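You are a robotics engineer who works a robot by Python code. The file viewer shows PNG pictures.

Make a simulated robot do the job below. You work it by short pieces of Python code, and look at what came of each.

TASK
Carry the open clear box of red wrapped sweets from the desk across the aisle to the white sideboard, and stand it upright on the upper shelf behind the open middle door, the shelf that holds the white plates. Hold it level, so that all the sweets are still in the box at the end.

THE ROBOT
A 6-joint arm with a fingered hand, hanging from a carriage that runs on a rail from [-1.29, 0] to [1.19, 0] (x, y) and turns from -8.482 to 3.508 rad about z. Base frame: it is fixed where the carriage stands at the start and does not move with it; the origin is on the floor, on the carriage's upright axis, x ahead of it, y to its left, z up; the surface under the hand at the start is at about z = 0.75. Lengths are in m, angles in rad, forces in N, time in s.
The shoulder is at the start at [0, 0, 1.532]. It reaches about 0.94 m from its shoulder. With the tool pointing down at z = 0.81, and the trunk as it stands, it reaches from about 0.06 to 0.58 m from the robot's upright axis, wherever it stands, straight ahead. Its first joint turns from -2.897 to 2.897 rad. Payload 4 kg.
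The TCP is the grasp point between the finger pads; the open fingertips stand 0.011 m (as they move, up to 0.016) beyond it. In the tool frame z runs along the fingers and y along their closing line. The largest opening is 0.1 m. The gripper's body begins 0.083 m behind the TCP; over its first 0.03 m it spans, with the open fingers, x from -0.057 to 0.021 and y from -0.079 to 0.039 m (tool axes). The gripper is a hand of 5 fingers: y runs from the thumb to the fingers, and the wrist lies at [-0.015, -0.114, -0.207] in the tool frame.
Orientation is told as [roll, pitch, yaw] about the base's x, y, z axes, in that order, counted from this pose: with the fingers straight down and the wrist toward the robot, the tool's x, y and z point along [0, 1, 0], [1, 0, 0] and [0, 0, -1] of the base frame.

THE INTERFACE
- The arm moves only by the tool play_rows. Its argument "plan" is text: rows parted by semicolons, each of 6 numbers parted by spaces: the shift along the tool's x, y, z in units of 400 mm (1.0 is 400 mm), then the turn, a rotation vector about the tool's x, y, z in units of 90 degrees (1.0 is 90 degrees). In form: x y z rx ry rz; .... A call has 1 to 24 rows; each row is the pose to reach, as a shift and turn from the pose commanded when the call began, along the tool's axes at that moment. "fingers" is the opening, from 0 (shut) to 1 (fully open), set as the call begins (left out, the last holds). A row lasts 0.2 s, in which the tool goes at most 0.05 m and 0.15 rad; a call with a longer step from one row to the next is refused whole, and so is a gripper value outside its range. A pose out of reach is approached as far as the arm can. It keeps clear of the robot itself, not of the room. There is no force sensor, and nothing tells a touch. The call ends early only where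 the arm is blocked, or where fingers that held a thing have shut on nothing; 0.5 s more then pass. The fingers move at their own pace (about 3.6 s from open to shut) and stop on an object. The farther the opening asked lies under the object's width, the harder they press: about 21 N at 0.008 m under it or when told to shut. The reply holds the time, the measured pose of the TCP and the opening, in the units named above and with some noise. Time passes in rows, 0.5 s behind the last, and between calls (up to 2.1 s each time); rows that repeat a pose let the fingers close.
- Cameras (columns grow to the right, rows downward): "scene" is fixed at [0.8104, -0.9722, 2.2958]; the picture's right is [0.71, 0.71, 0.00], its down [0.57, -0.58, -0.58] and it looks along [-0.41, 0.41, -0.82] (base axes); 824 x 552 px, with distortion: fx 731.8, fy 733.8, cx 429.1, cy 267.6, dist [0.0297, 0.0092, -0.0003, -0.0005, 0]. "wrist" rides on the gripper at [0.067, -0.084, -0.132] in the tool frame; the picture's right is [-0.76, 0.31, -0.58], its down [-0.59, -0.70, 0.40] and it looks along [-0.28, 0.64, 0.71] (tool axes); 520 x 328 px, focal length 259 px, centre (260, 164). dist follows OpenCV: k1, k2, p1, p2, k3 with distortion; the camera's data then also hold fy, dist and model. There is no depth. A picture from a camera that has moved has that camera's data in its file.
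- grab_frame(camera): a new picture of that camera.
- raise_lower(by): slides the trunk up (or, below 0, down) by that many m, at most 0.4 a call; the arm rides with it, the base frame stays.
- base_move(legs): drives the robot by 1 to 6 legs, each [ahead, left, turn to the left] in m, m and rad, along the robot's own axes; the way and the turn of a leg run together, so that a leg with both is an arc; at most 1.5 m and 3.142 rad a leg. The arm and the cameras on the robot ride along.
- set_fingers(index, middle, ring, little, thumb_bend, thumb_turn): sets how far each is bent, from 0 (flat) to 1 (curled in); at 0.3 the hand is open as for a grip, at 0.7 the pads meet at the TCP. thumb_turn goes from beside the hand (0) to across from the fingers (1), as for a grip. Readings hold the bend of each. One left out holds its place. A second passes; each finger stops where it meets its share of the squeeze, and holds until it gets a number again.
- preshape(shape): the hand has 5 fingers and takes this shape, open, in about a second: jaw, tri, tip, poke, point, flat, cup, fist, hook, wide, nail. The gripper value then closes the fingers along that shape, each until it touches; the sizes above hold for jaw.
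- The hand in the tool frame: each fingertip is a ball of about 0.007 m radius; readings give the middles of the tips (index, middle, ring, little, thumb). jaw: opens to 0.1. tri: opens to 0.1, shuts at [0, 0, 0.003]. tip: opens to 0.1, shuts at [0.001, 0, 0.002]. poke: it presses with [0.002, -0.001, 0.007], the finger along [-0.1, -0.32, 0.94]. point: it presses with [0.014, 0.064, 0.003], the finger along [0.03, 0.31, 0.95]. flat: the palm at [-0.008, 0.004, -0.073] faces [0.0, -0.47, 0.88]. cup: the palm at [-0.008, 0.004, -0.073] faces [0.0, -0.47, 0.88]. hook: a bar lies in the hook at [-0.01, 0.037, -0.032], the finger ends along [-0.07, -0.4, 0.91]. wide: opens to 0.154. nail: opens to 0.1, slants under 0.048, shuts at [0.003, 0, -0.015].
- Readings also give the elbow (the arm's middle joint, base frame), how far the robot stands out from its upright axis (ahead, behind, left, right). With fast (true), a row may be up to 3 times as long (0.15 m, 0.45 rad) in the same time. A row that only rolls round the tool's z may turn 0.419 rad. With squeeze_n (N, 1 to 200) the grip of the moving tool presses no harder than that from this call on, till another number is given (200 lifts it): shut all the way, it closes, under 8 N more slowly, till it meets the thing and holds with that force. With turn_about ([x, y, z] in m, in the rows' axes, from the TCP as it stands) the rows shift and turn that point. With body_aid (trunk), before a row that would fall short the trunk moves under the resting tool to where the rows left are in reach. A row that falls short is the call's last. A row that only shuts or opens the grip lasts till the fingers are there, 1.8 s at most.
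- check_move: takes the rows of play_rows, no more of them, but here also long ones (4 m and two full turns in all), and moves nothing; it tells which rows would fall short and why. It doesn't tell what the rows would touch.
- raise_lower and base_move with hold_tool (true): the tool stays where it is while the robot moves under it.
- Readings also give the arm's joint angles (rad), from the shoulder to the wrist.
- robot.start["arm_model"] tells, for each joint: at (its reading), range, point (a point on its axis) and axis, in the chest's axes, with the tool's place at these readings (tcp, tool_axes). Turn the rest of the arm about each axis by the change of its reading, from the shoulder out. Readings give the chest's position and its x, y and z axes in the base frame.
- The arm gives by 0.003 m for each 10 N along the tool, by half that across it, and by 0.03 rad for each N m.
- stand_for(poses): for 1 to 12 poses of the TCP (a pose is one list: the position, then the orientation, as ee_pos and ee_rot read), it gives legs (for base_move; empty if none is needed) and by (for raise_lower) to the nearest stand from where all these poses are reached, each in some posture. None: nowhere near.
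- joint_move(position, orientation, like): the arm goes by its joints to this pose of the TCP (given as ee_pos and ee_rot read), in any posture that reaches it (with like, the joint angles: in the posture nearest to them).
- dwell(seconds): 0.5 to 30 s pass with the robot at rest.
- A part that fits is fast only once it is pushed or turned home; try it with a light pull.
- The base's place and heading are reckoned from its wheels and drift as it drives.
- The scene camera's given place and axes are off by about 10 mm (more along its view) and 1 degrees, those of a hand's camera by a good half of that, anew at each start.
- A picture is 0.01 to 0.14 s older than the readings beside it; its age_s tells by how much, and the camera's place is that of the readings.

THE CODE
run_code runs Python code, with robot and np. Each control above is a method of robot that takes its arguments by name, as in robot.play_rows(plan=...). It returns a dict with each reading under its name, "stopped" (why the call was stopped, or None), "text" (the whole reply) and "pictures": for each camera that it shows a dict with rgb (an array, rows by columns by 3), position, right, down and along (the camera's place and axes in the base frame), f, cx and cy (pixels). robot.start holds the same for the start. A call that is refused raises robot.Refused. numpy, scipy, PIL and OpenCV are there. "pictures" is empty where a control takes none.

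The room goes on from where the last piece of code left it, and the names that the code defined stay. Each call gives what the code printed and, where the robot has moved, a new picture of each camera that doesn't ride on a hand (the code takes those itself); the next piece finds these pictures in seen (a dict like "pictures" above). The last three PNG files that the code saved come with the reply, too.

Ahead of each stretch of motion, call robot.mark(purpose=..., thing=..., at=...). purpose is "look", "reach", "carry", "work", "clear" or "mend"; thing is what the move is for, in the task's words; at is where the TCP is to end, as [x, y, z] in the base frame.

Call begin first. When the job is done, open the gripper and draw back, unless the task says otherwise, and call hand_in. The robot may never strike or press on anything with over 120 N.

Request:
begin()

```text
The code runs in /workdir/runs/start0.
t: 0.0
ee_pos: [0.4223, -0.0928, 1.0579]
ee_rot: [-0.001, -0.002, -0.003]
grip_width: 0.0998
shape: jaw
bend: [0.3, 0.3, 0.3, 0.3, 0.3, 0.98]
fingertips: [[0.0057, 0.0552, -0.0002], [-0.0109, 0.0563, 0.0038], [-0.0281, 0.057, -0.0005], [-0.0429, 0.0536, -0.0216], [-0.0001, -0.0591, 0.0034]]
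joint angles: [0.579, 0.096, 0.0, 2.004, -1.459, -1.234, 0.974]
elbow: [0.0637, -0.0419, 1.1669]
trunk travel left (down, up): [-0.484, 0.116]
robot x, y, heading: [0.0008, -0.0008, 0.002]
stands out: [0.492, 0.098, 0.098, 0.23]
chest position: [0.0007, -0.002, 1.5308]
chest axes: [[1.0, 0.0, 0.0], [0.0, 1.0, 0.0], [0.0, 0.0, 1.0]]
at 0 s; pictures: scene
```

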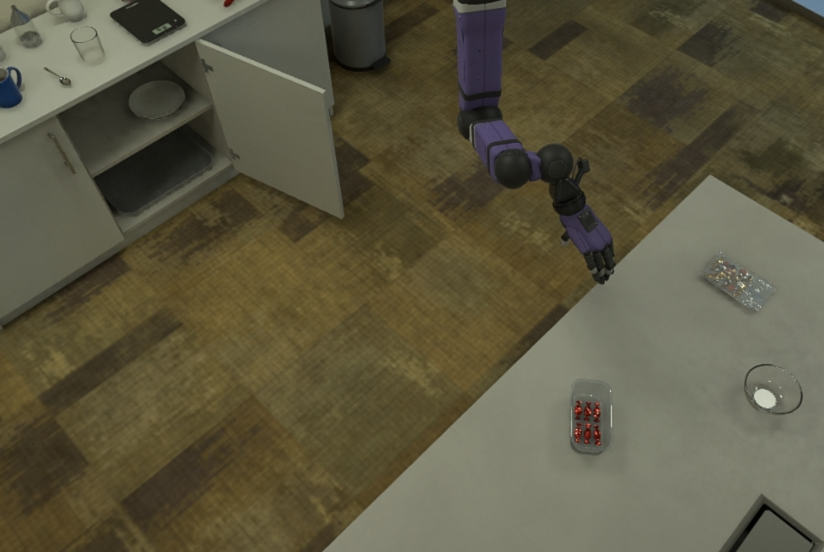

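```python
import json, os
from PIL import Image
s=robot.start
for k,v in s.items():
    if k!='pictures': print(k, v)
print(s['pictures'].keys())
def info(p): return {k:(np.round(v,4).tolist() if isinstance(v,(list,np.ndarray,tuple)) else v) for k,v in p.items() if k!='rgb'}
r=robot.grab_frame(camera='scene'); print(r.keys()); S0=r['pictures']['scene']; print(info(S0))
r=robot.grab_frame(camera='wrist'); W0=r['pictures']['wrist']; print(info(W0))
Image.fromarray(W0['rgb']).resize((1560,984),Image.LANCZOS).save('w0.png')
Image.fromarray(S0['rgb']).crop((520,350,660,480)).resize((1120,1040),Image.LANCZOS).save('s0box.png')
Image.fromarray(S0['rgb']).crop((0,0,380,300)).resize((1520,1200),Image.LANCZOS).save('s0side.png')
print([m for m in dir(robot) if not m.startswith('_')])
```

```text
stopped None
text t: 0.0
ee_pos: [0.4223, -0.0928, 1.0579]
ee_rot: [-0.001, -0.002, -0.003]
grip_width: 0.0998
shape: jaw
bend: [0.3, 0.3, 0.3, 0.3, 0.3, 0.98]
fingertips: [[0.0057, 0.0552, -0.0002], [-0.0109, 0.0563, 0.0038], [-0.0281, 0.057, -0.0005], [-0.0429, 0.0536, -0.0216], [-0.0001, -0.0591, 0.0034]]
joint angles: [0.579, 0.096, 0.0, 2.004, -1.459, -1.234, 0.974]
elbow: [0.0637, -0.0419, 1.1669]
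trunk travel left (down, up): [-0.484, 0.116]
robot x, y, heading: [0.0008, -0.0008, 0.002]
stands out: [0.492, 0.098, 0.098, 0.23]
chest position: [0.0007, -0.002, 1.5308]
chest axes: [[1.0, 0.0, 0.0], [0.0, 1.0, 0.0], [0.0, 0.0, 1.0]]
t 0.0
ee_pos [0.4223, -0.0928, 1.0579]
ee_rot [-0.001, -0.002, -0.003]
grip_width 0.0998
shape jaw
bend [0.3, 0.3, 0.3, 0.3, 0.3, 0.98]
fingertips [[0.0057, 0.0552, -0.0002], [-0.0109, 0.0563, 0.0038], [-0.0281, 0.057, -0.0005], [-0.0429, 0.0536, -0.0216], [-0.0001, -0.0591, 0.0034]]
joint angles [0.579, 0.096, 0.0, 2.004, -1.459, -1.234, 0.974]
elbow [0.0637, -0.0419, 1.1669]
trunk travel left (down, up) [-0.484, 0.116]
robot x, y, heading [0.0008, -0.0008, 0.002]
stands out [0.492, 0.098, 0.098, 0.23]
chest position [0.0007, -0.002, 1.5308]
chest axes [[1.0, 0.0, 0.0], [0.0, 1.0, 0.0], [0.0, 0.0, 1.0]]
arm_model {'at': [0.5798, 0.09669, 0.0, 2.00294, -1.45997, -1.23325, 0.9732], 'range': [[-2.86234, 2.86234], [-1.15192, 2.16421], [0.0, 0.0], [0.03491, 2.56563], [-1.46608, 1.46608], [-2.00713, 2.00713], [-3.00197, 3.00197]], 'point': [[0.0, 0.0, 0.1028], [0.0, 0.0, 0.0], [0.009, -0.0059, -0.1108], [0.0612, -0.0401, -0.3658], [0.2574, -0.1686, -0.2721], [0.3062, -0.1077, -0.2678], [0.3485, -0.1079, -0.3235]], 'axis': [[0.0, 0.0, -1.0], [-0.5479, -0.8365, 0.0], [0.0, 0.0, 0.0], [-0.5479, -0.8365, 0.0], [0.4221, -0.2765, -0.8633], [0.6572, -0.5626, 0.5015], [0.6051, -0.0028, -0.7961]], 'slides': [False, False, False, False, False, False, False], 'tcp': [0.4213, -0.0934, -0.4743], 'tool_axes': [[0.0017, 1.0, -0.0023], [1.0, -0.0017, 0.0042], [0.0042, -0.0023, -1.0]]}
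dict_keys(['scene', 'wrist'])
dict_keys(['stopped', 'text', 'taken', 'pictures'])
{'position': [0.8104, -0.9722, 2.2958], 'right': [0.709, 0.7052, 0.0], 'down': [0.575, -0.578, -0.5791], 'along': [-0.4084, 0.4105, -0.8153], 'f': 731.8, 'cx': 429.1, 'cy': 267.6, 'fy': 733.8, 'dist': [0.0297, 0.0092, -0.0003, -0.0005, 0.0], 'model': 'radial', 'age_s': 0.027}
{'position': [0.3354, -0.0253, 1.1881], 'right': [0.3023, -0.7561, 0.5805], 'down': [-0.7018, -0.5887, -0.4012], 'along': [0.6451, -0.2861, -0.7086], 'f': 259.4, 'cx': 260.0, 'cy': 164.0, 'age_s': 0.022}
['Refused', 'start']
at 0 s; pictures: w0.png, s0box.png, s0side.png
```

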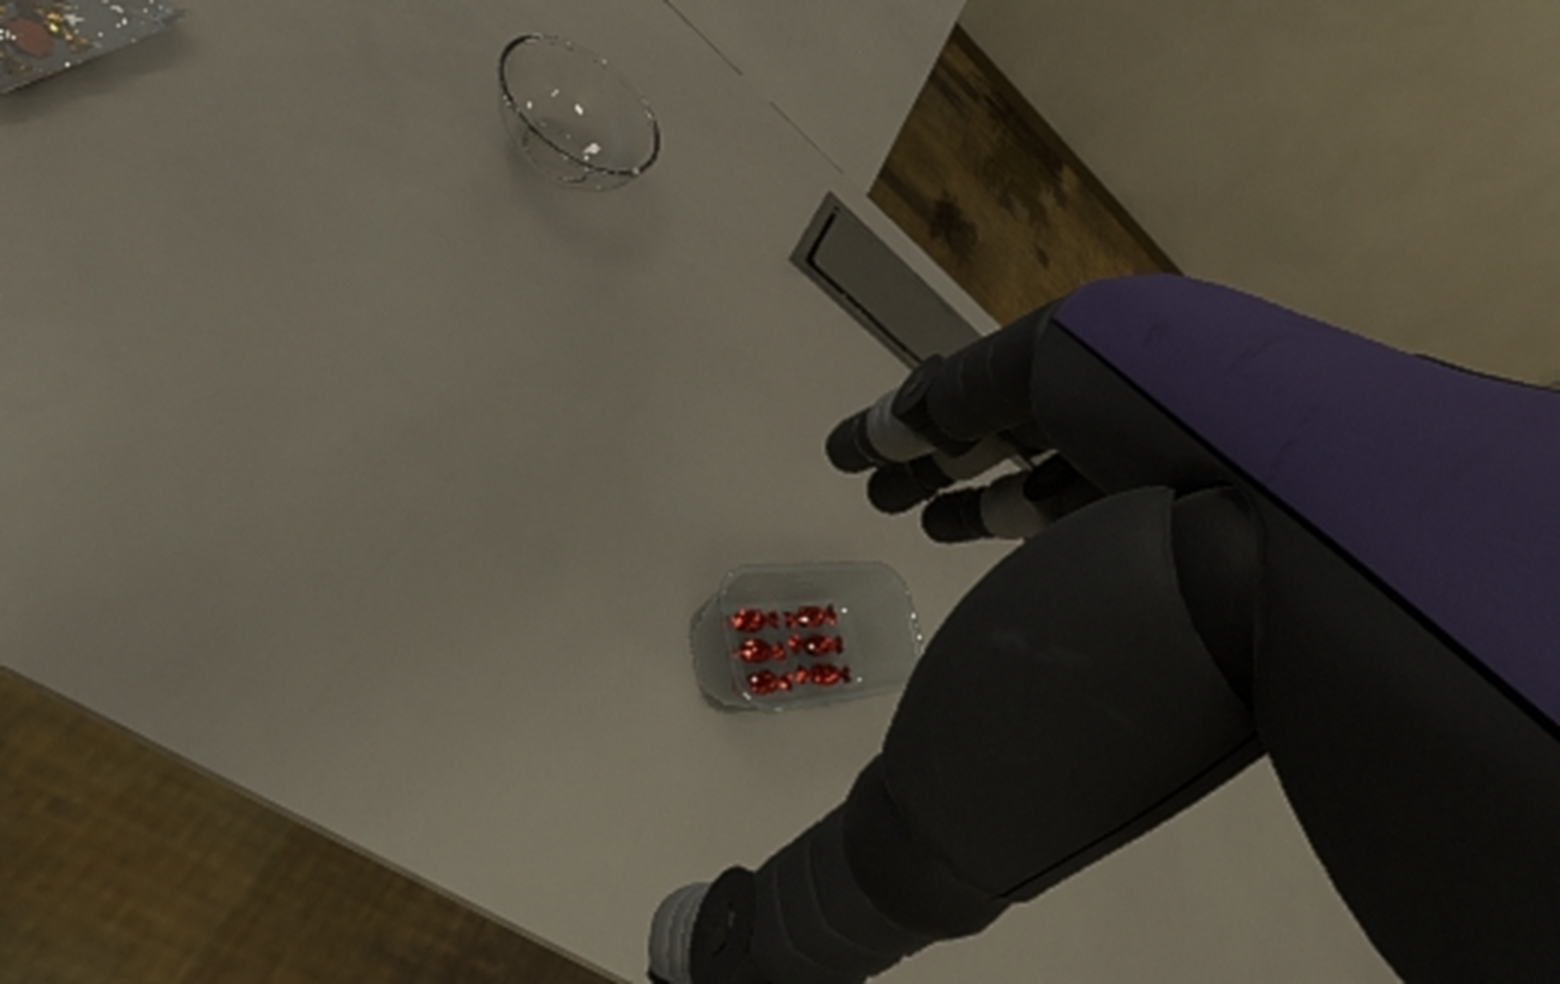

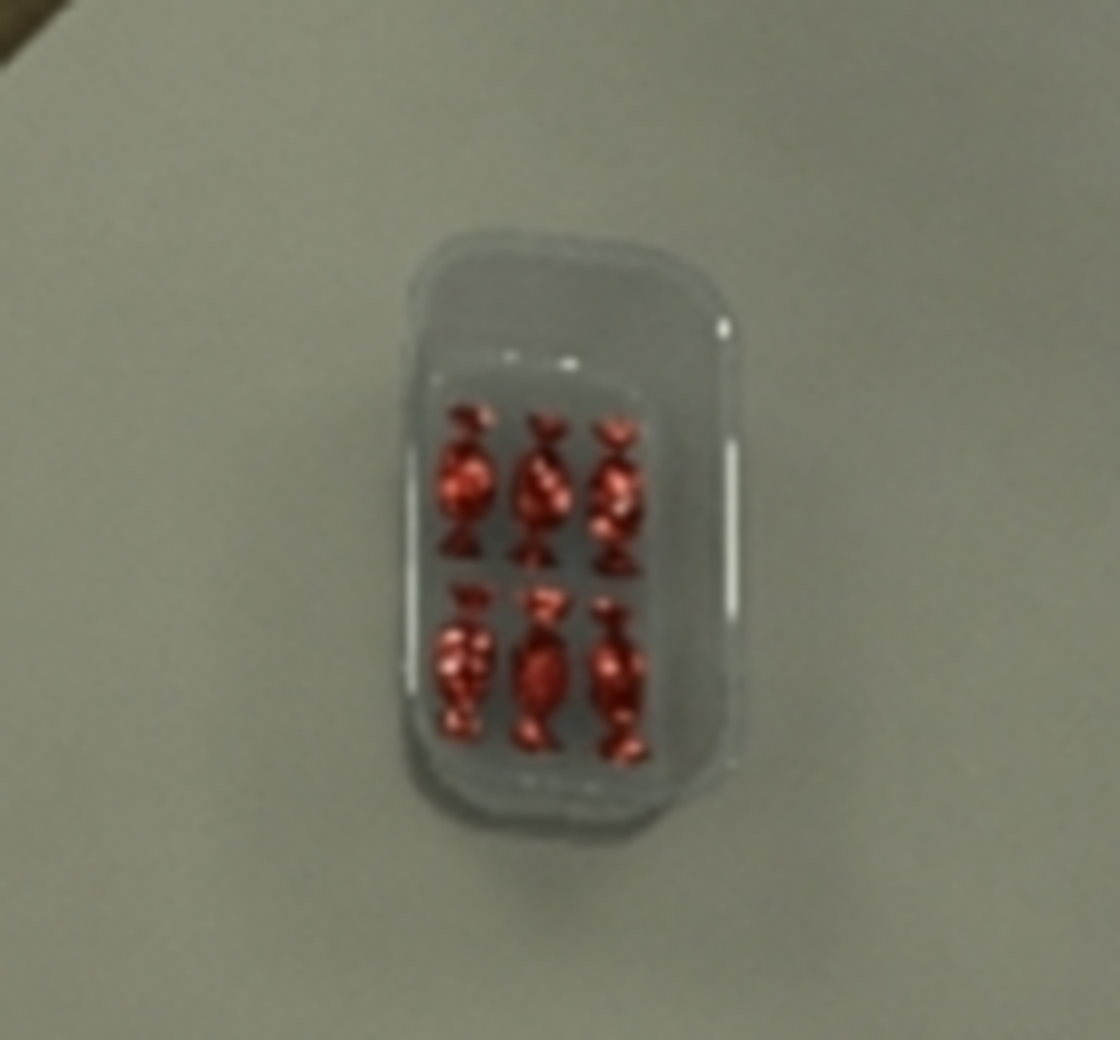

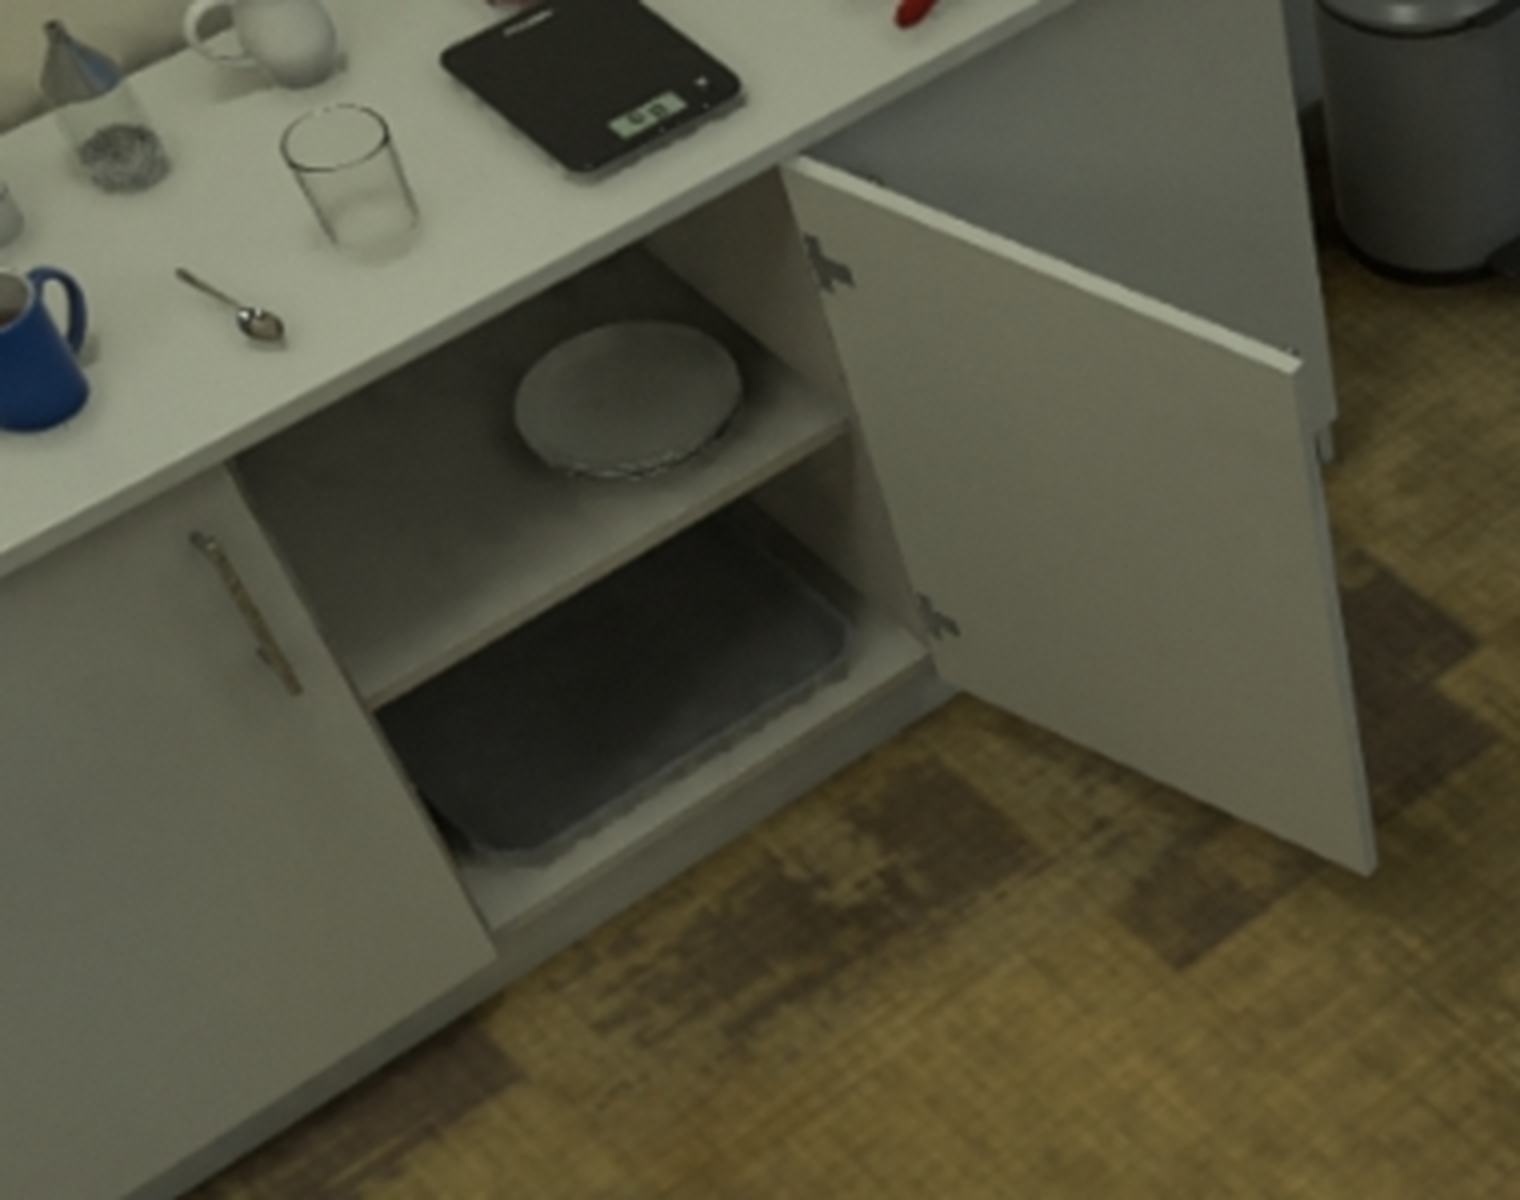

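```python
import cv2
from scipy.spatial.transform import Rotation as Rot
from scipy.optimize import least_squares
np.set_printoptions(precision=4,suppress=True,linewidth=160)
def avg(cam,n=8):
    ps=[robot.grab_frame(camera=cam)['pictures'][cam] for _ in range(n)]
    p=dict(ps[-1]); p['rgb']=np.mean([q['rgb'].astype(float) for q in ps],0)
    for k in ['position','right','down','along']: p[k]=np.mean([q[k] for q in ps],0)
    return p
def camK(p): return np.array([[p['f'],0,p['cx']],[0,p.get('fy',p['f']),p['cy']],[0,0,1.]]), np.array(p.get('dist',[0,0,0,0,0]),float)
def camR(p):
    R=np.array([p['right'],p['down'],p['along']],float).T
    u,_,vt=np.linalg.svd(R); return u@vt
def ray(p,uv):
    K,D=camK(p); n=cv2.undistortPoints(np.array([[uv]],float),K,D)[0,0]
    d=camR(p)@np.array([n[0],n[1],1]); return np.array(p['position'],float), d/np.linalg.norm(d)
def hit(p,uv,val,ax=2):
    o,d=ray(p,uv); return o+d*(val-o[ax])/d[ax]
def proj(p,X):
    X=np.atleast_2d(np.array(X,float)); K,D=camK(p); Xc=(X-np.array(p['position']))@camR(p)
    return cv2.projectPoints(Xc,np.zeros(3),np.zeros(3),K,D)[0][:,0]
def tri(obs):
    A=np.zeros((3,3));b=np.zeros(3);rs=[ray(p,uv) for p,uv in obs]
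    for o,d in rs: M=np.eye(3)-np.outer(d,d);A+=M;b+=M@o
    X=np.linalg.solve(A,b); return X,[np.linalg.norm(np.cross(X-o,d)) for o,d in rs]
def crop(p,box,sc,name,gain=None,pts=None,lines=None):
    a=np.array(p['rgb'],float)[box[1]:box[3],box[0]:box[2]]
    if gain=='auto':
        lo,hi=np.percentile(a,[1,99]); a=(a-lo)/(hi-lo)*255
    elif isinstance(gain,tuple): a=(a-gain[0])/(gain[1]-gain[0])*255
    elif gain: a=a*gain
    a=np.clip(cv2.resize(a,None,fx=sc,fy=sc,interpolation=cv2.INTER_CUBIC),0,255).astype(np.uint8).copy()
    f=lambda u:(int(round((u[0]-box[0]+.5)*sc-.5)),int(round((u[1]-box[1]+.5)*sc-.5)))
    if pts is not None:
        for u in pts: cv2.circle(a,f(u),3,(0,255,255),-1)
    if lines is not None:
        for L in lines:
            for i in range(len(L)-1): cv2.line(a,f(L[i]),f(L[i+1]),(0,255,0),1)
    Image.fromarray(a).save(name)
def un(box,sc,u,v): return ((u+.5)/sc-.5+box[0],(v+.5)/sc-.5+box[1])
S0=avg('scene',12);W0=avg('wrist',12)
sw=[(465,487),(541,493),(616,500),(465,663),(540,676),(616,680)]
ww=[(768,682),(757,651),(751,620),(826,675),(818,645),(811,617)]
for a,b in zip(sw,ww): print(tri([(S0,un((520,350),8,*a)),(W0,un((0,0),3,*b))]))
print('desk edge',[hit(S0,u,0.75) for u in [(711,175),(325,551),(823,241)]],[hit(W0,un((0,0),3,*u),0.75) for u in [(0,664),(630,980)]])
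b=((0,0),4)
print('plinth floor',[hit(S0,un(*b,*u),0) for u in [(180,1198),(500,990),(955,697),(1330,462)]])
crop(S0,(555,370,630,465),12,'a.png',(60,160)); crop(W0,(220,175,320,250),12,'b.png',(50,130))
```

```text
(array([ 0.5663, -0.242 ,  0.773 ]), [np.float64(0.009190567370969755), np.float64(0.009190567370969897)])
(array([ 0.5819, -0.2273,  0.7713]), [np.float64(0.009100668916569984), np.float64(0.00910066891656971)])
(array([ 0.598 , -0.2145,  0.7726]), [np.float64(0.009210251181010883), np.float64(0.009210251181011089)])
(array([ 0.5978, -0.2829,  0.7715]), [np.float64(0.008578331482755674), np.float64(0.008578331482755663)])
(array([ 0.6147, -0.2703,  0.7705]), [np.float64(0.00901239630931121), np.float64(0.00901239630931121)])
(array([ 0.6299, -0.2569,  0.7718]), [np.float64(0.008832620618140606), np.float64(0.008832620618140738)])
desk edge [array([0.376 , 0.5964, 0.75  ]), array([ 0.3819, -0.8401,  0.75  ]), array([0.712 , 0.5992, 0.75  ])] [array([0.3949, 0.0838, 0.75  ]), array([ 0.3955, -0.2328,  0.75  ])]
plinth floor [array([-1.2472, -0.9206,  0.    ]), array([-1.2506, -0.5848,  0.    ]), array([-1.2509, -0.0407,  0.    ]), array([-1.2414,  0.4713,  0.    ])]
at 0 s; pictures: a.png, b.png
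```

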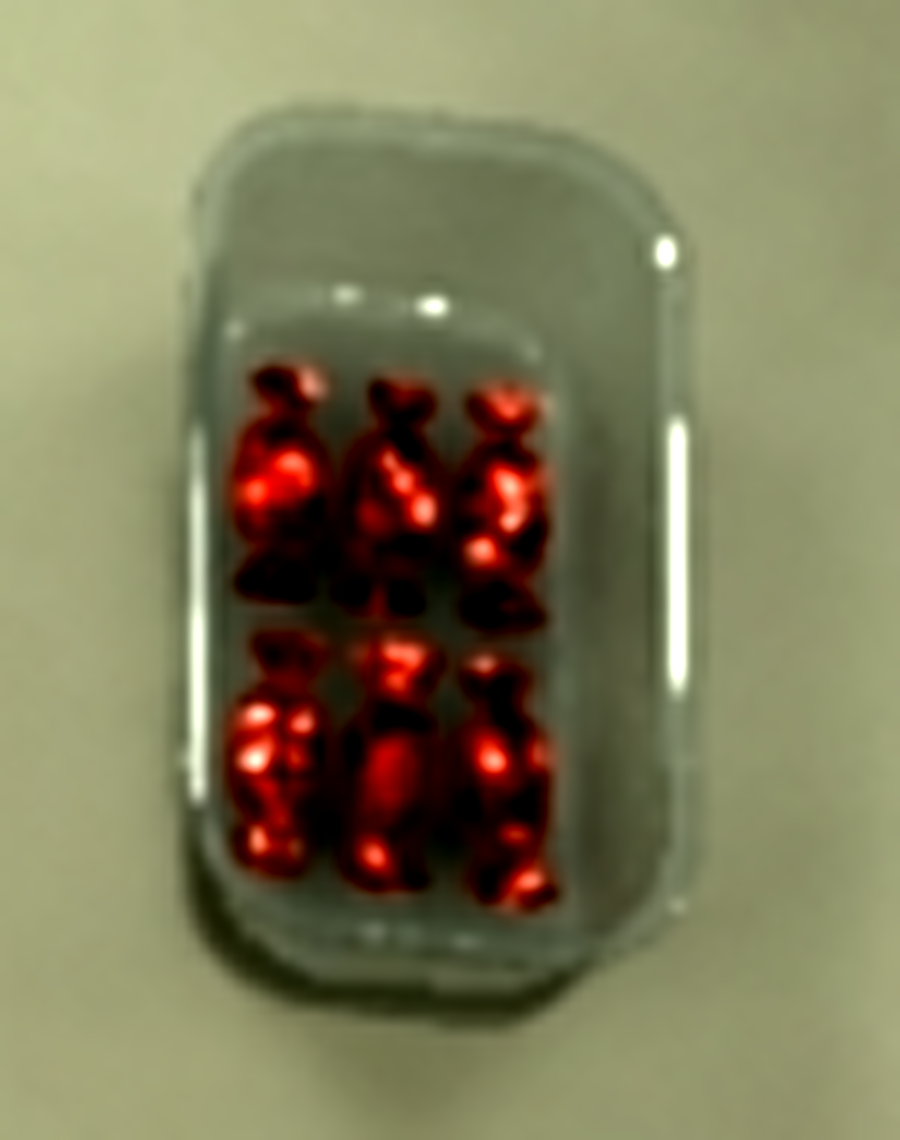

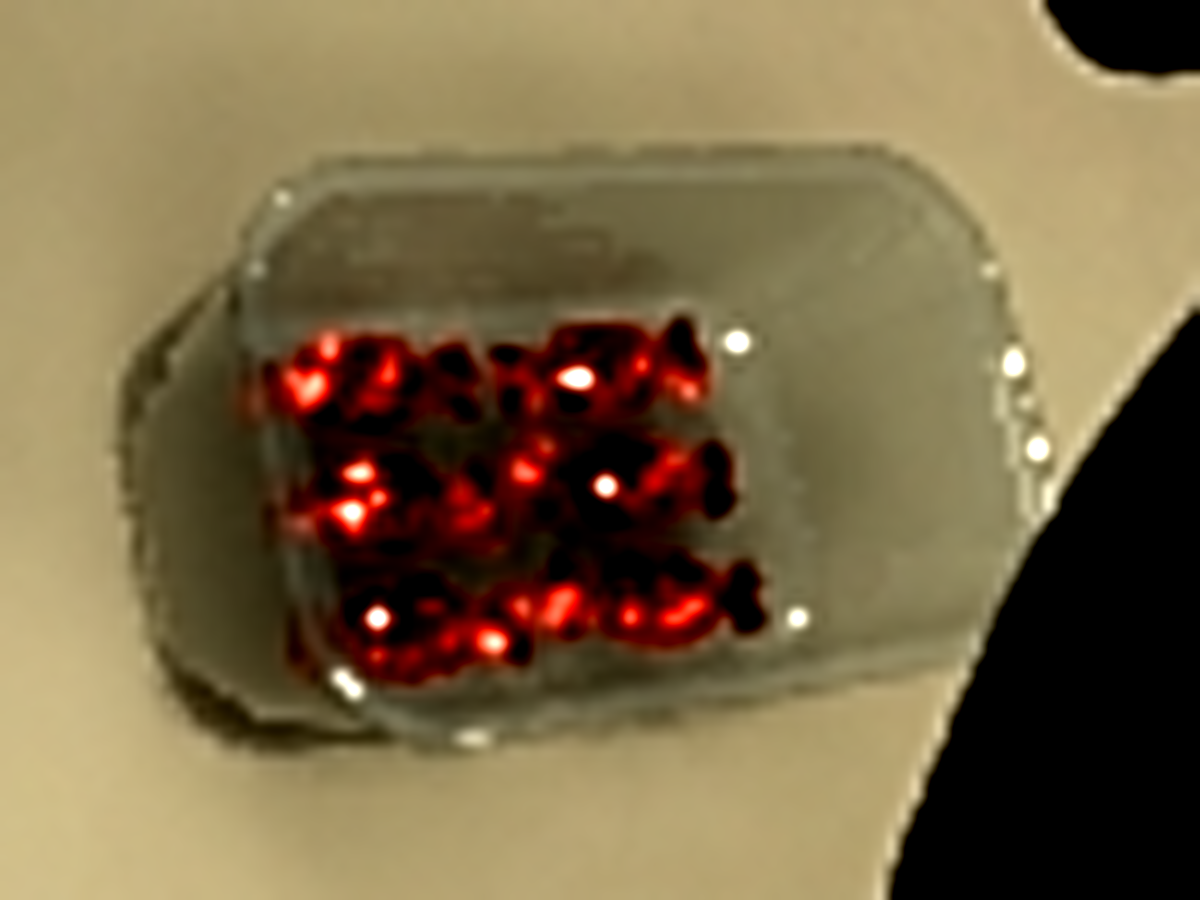

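```python
b=((0,0),4)
for x in (-1.19,-1.21):
    print(x)
    for n,u in dict(top_edge=(230,440),top_under=(230,460),topR=(780,165),shelfL=(365,700),shelfL_under=(372,711),shelfR=(848,418),botL=(487,928),botR=(925,648),doorLbot=(497,957),doorhinge_top=(795,160),doorhinge_bot=(945,680)).items():
        print('  ',n,hit(S0,un(*b,*u),x,0))
crop(S0,(440,0,660,300),5,'a.png',(0,130))
crop(S0,(680,160,824,552),4,'b.png',(20,190))
crop(W0,(200,90,400,328),5,'c.png',(0,110))
```

```text
-1.19
   top_edge [-1.19   -0.5689  0.7361]
   top_under [-1.19   -0.576   0.7205]
   topR [-1.19   -0.0749  0.722 ]
   shelfL [-1.19   -0.5755  0.4523]
   shelfL_under [-1.19   -0.5749  0.4383]
   shelfR [-1.19   -0.0864  0.4527]
   botL [-1.19   -0.5792  0.1468]
   botR [-1.19   -0.0831  0.1506]
   doorLbot [-1.19   -0.584   0.1073]
   doorhinge_top [-1.19   -0.0607  0.7194]
   doorhinge_bot [-1.19   -0.073   0.0967]
-1.21
   top_edge [-1.21   -0.5648  0.7205]
   top_under [-1.21   -0.572   0.7048]
   topR [-1.21   -0.066   0.7063]
   shelfL [-1.21   -0.5715  0.4339]
   shelfL_under [-1.21   -0.5709  0.4197]
   shelfR [-1.21   -0.0776  0.4343]
   botL [-1.21   -0.5753  0.1253]
   botR [-1.21   -0.0743  0.1291]
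   doorLbot [-1.21   -0.5801  0.0855]
   doorhinge_top [-1.21   -0.0516  0.7036]
   doorhinge_bot [-1.21   -0.0641  0.0747]
at 0 s; pictures: a.png, b.png, c.png
```

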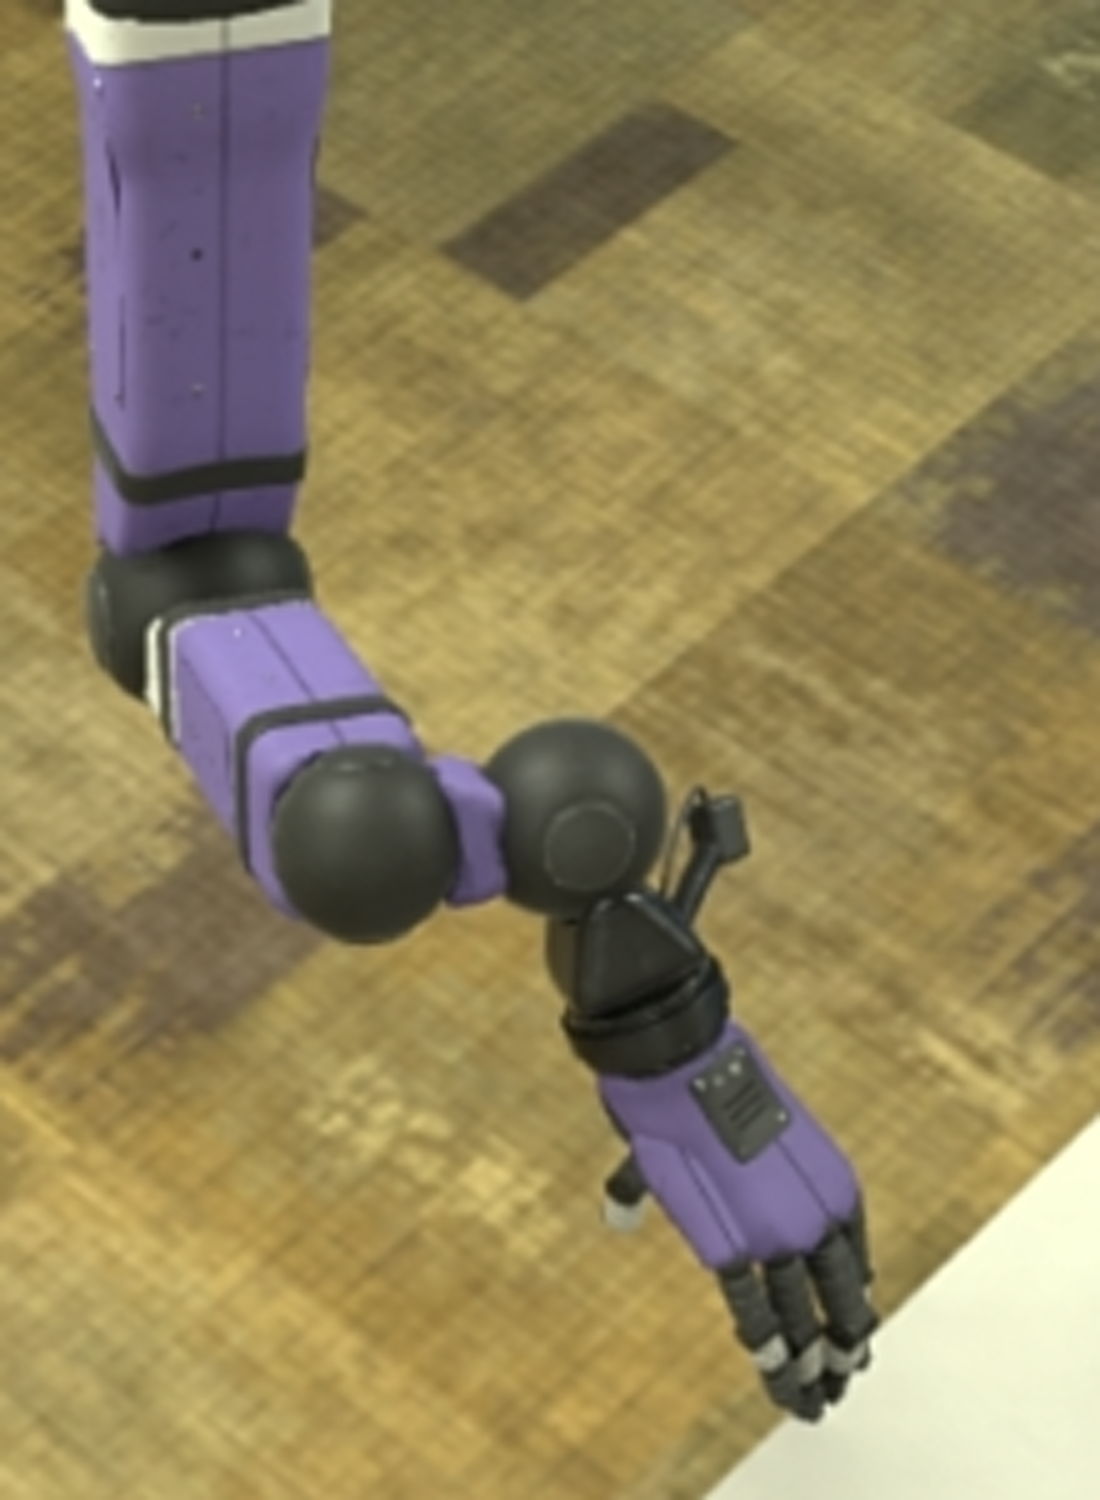

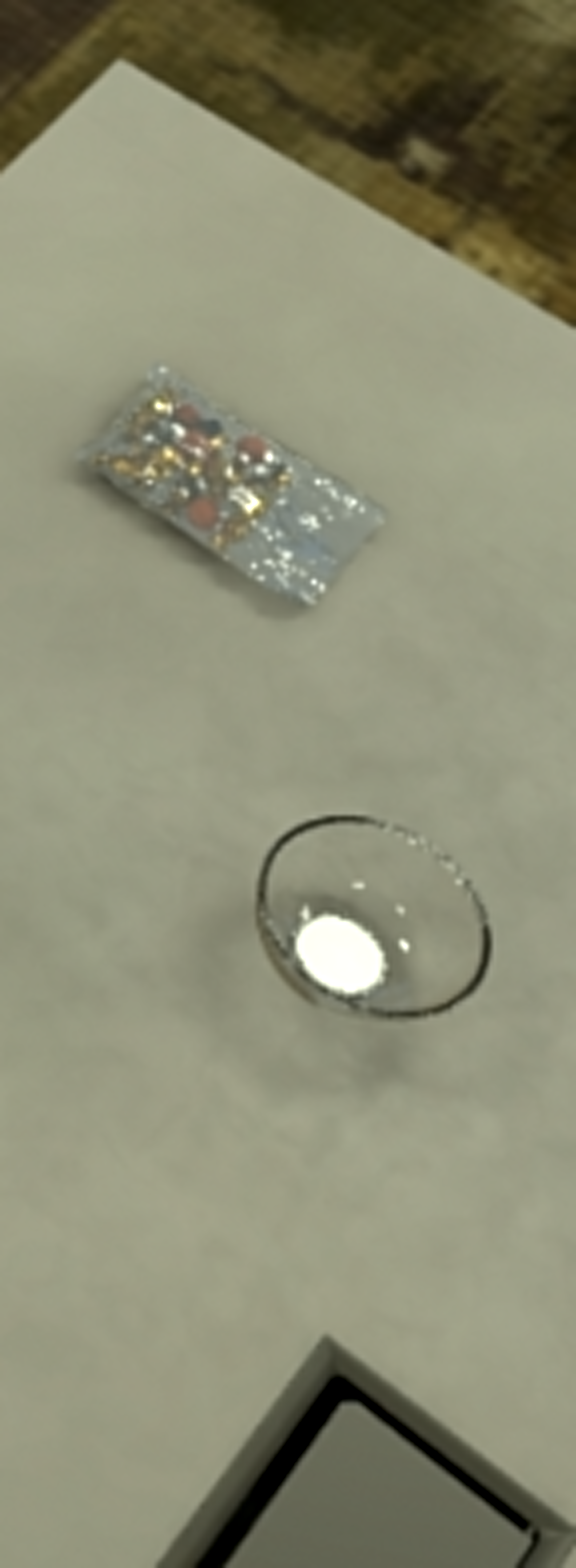

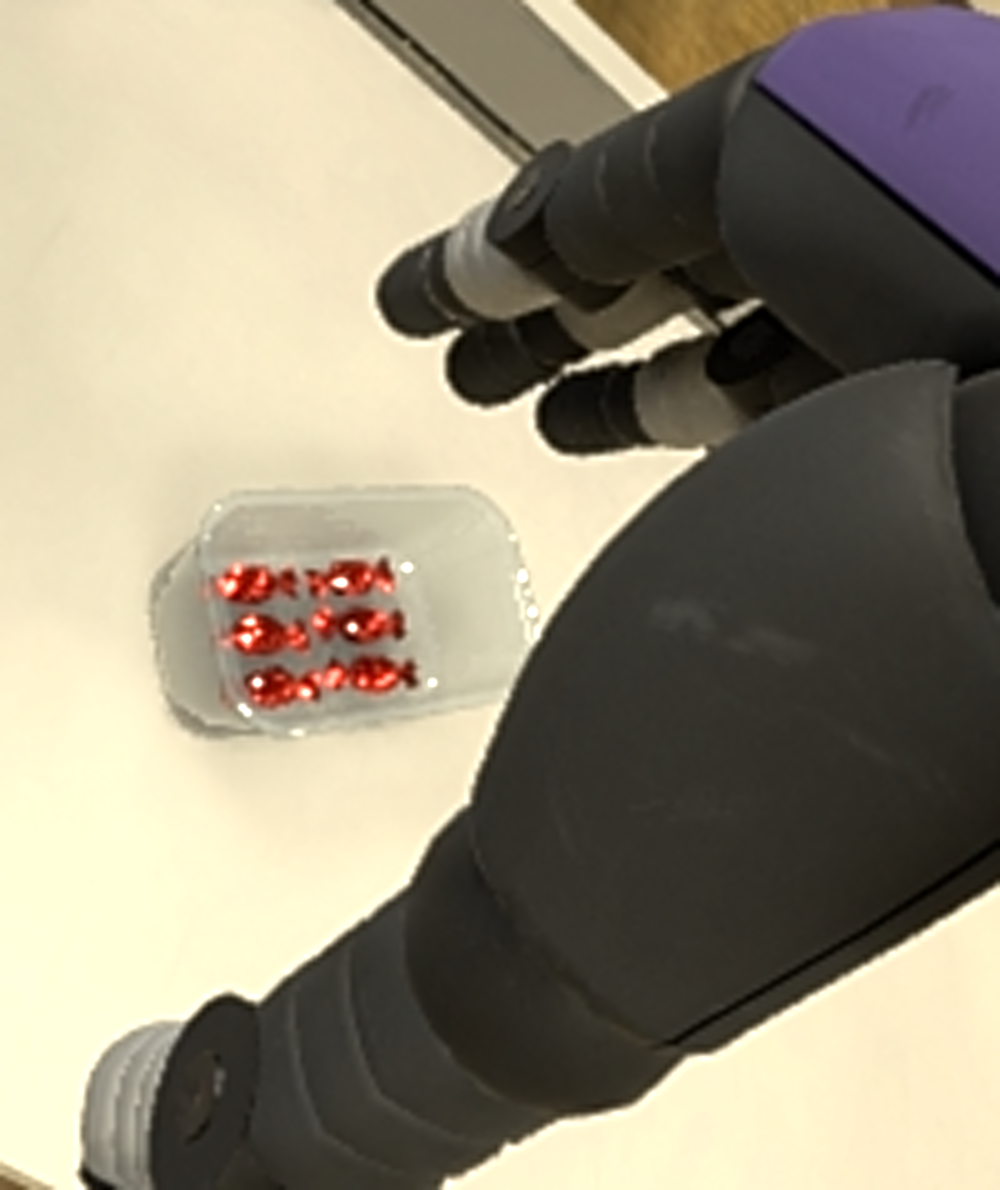

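```python
from scipy.ndimage import map_coordinates, gaussian_filter
AM=robot.start['arm_model']
R0=np.array([[0,1,0],[1,0,0],[0,0,-1.]]).T
def rpy2R(r): return Rot.from_euler('xyz',r).as_matrix()@R0
def R2rpy(R): return Rot.from_matrix(R@R0.T).as_euler('xyz')
def edge(p,a,b,n=20,w=3.0,sign=0):
    g=np.array(p['rgb'],float).mean(2); a=np.array(a,float);b=np.array(b,float)
    t=(b-a)/np.linalg.norm(b-a); nn=np.array([-t[1],t[0]]); out=[]
    ss=np.arange(-w,w+.01,.1)
    for f in np.linspace(0,1,n):
        c=a+f*(b-a)
        pr=np.mean([map_coordinates(g,[(c+k*t)[1]+ss*nn[1],(c+k*t)[0]+ss*nn[0]],order=3,mode='nearest') for k in (-2,-1,0,1,2)],0)
        d=np.gradient(pr); d=np.abs(d) if sign==0 else d*sign
        out.append(c+ss[np.argmax(d)]*nn)
    return np.array(out)
b=((0,0),4)
U=lambda u,v:un((0,0),4,u,v)
LS={ # name:(axis,points)
'deskfront':(1,np.vstack([edge(S0,(706,180),(620,264),6),edge(S0,(590,293),(332,544),12)])),
'deskfar':(0,edge(S0,(716,178),(818,238),8)),
'top':(1,edge(S0,U(20,542),U(1010,12),14,2)),
'plinth':(1,edge(S0,U(230,1168),U(940,708),12,2)),
'doorL':(2,edge(S0,U(240,485),U(355,690),6,2)),
'doorL2':(2,edge(S0,U(380,725),U(440,840),5,2)),
'doorfree':(2,edge(S0,U(1320,480),U(1376,850),8,2)),
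'sideR':(2,edge(S0,U(1282,20),U(1318,270),8,2)),
'shelf':(1,edge(S0,U(385,706),U(720,506),8,2)),
}
for k,(ax,P) in LS.items():
    c=P.mean(0);v=np.linalg.svd(P-c)[2];print(k,np.round((P-c)@v[1],2))
V=lambda u,v:un((0,0),3,u,v)
LW={'deskfront':(1,edge(W0,V(15,673),V(600,965),12,2)),
'deskright':(0,edge(W0,V(875,185),V(950,35),6,3)),
'deskback':(1,edge(W0,V(878,202),V(990,315),6,3))}
for k,(ax,P) in LW.items():
    c=P.mean(0);v=np.linalg.svd(P-c)[2];print(k,np.round((P-c)@v[1],2),hit(W0,P[0],.75),hit(W0,P[-1],.75))
s=robot.start
ch=np.array([0,0,1.5315])
print(proj(S0,ch+np.array(AM['point'])[[3,4,5]]), un((440,0),5,366,844),un((440,0),5,572,817))
Rt=rpy2R(s['ee_rot']);tips=np.array(s['ee_pos'])+np.array(s['fingertips'])@Rt.T
print(proj(W0,tips),[un((200,90),5,*u) for u in [(420,293),(487,365),(578,413)]])
crop(S0,(0,0,380,320),4,'a.png',(0,170),pts=np.vstack([P for _,P in LS.values()]))
crop(W0,(0,0,520,328),3,'b.png',(0,130),pts=np.vstack([P for _,P in LW.values()]+[proj(W0,tips)]))
crop(S0,(440,0,660,300),5,'c.png',(0,130),pts=proj(S0,np.vstack([ch+np.array(AM['point'])[3:],tips,W0['position']])))
```

```text
deskfront [-0.23 -0.18 -0.13 -0.08 -0.13  0.03  0.16  0.26  0.26  0.25  0.05  0.15  0.15  0.05  0.05 -0.05 -0.25 -0.36]
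deskfar [-0.04 -0.02  0.    0.03  0.05  0.07 -0.01 -0.08]
top [-0.24 -0.09 -0.04  0.11  0.06  0.11  0.05  0.1   0.15  0.1   0.05 -0.   -0.15 -0.21]
plinth [-0.03 -0.04  0.04  0.13  0.01 -0.1  -0.12  0.07  0.06  0.04 -0.07  0.01]
doorL [ 0.   -0.02  0.06 -0.06  0.02 -0.  ]
doorL2 [-0.02 -0.02  0.08 -0.02 -0.02]
doorfree [ 0.03 -0.12  0.12 -0.03  0.01  0.05 -0.1   0.04]
sideR [ 0.07 -0.09 -0.15  0.09  0.13  0.08 -0.08 -0.04]
shelf [ 0.08 -0.03 -0.04 -0.05 -0.05  0.04  0.03  0.02]
deskfront [ 0.   -0.1  -0.1   0.11  0.11  0.01  0.01  0.01  0.01  0.01  0.01 -0.09] [0.3951 0.0777 0.75  ] [ 0.395  -0.2136  0.75  ]
deskright [-0.05 -0.02  0.1   0.03 -0.04 -0.02] [ 1.2094 -0.1536  0.75  ] [ 1.7547 -0.1546  0.75  ]
deskback [ 0.07 -0.03 -0.03 -0.03 -0.03  0.07] [ 1.1779 -0.1681  0.75  ] [ 1.1761 -0.3616  0.75  ]
[[486.5274 123.7608]
 [520.4343 171.9978]
 [560.9002 167.0033]] (512.8, 168.4) (554.0, 163.0)
[[278.5568 149.6508]
 [290.8956 163.3663]
 [309.7811 173.0923]
 [342.1834 177.1682]
 [224.1528 309.1083]] [(283.6, 148.2), (297.0, 162.6), (315.2, 172.2)]
at 0 s; pictures: a.png, b.png, c.png
```

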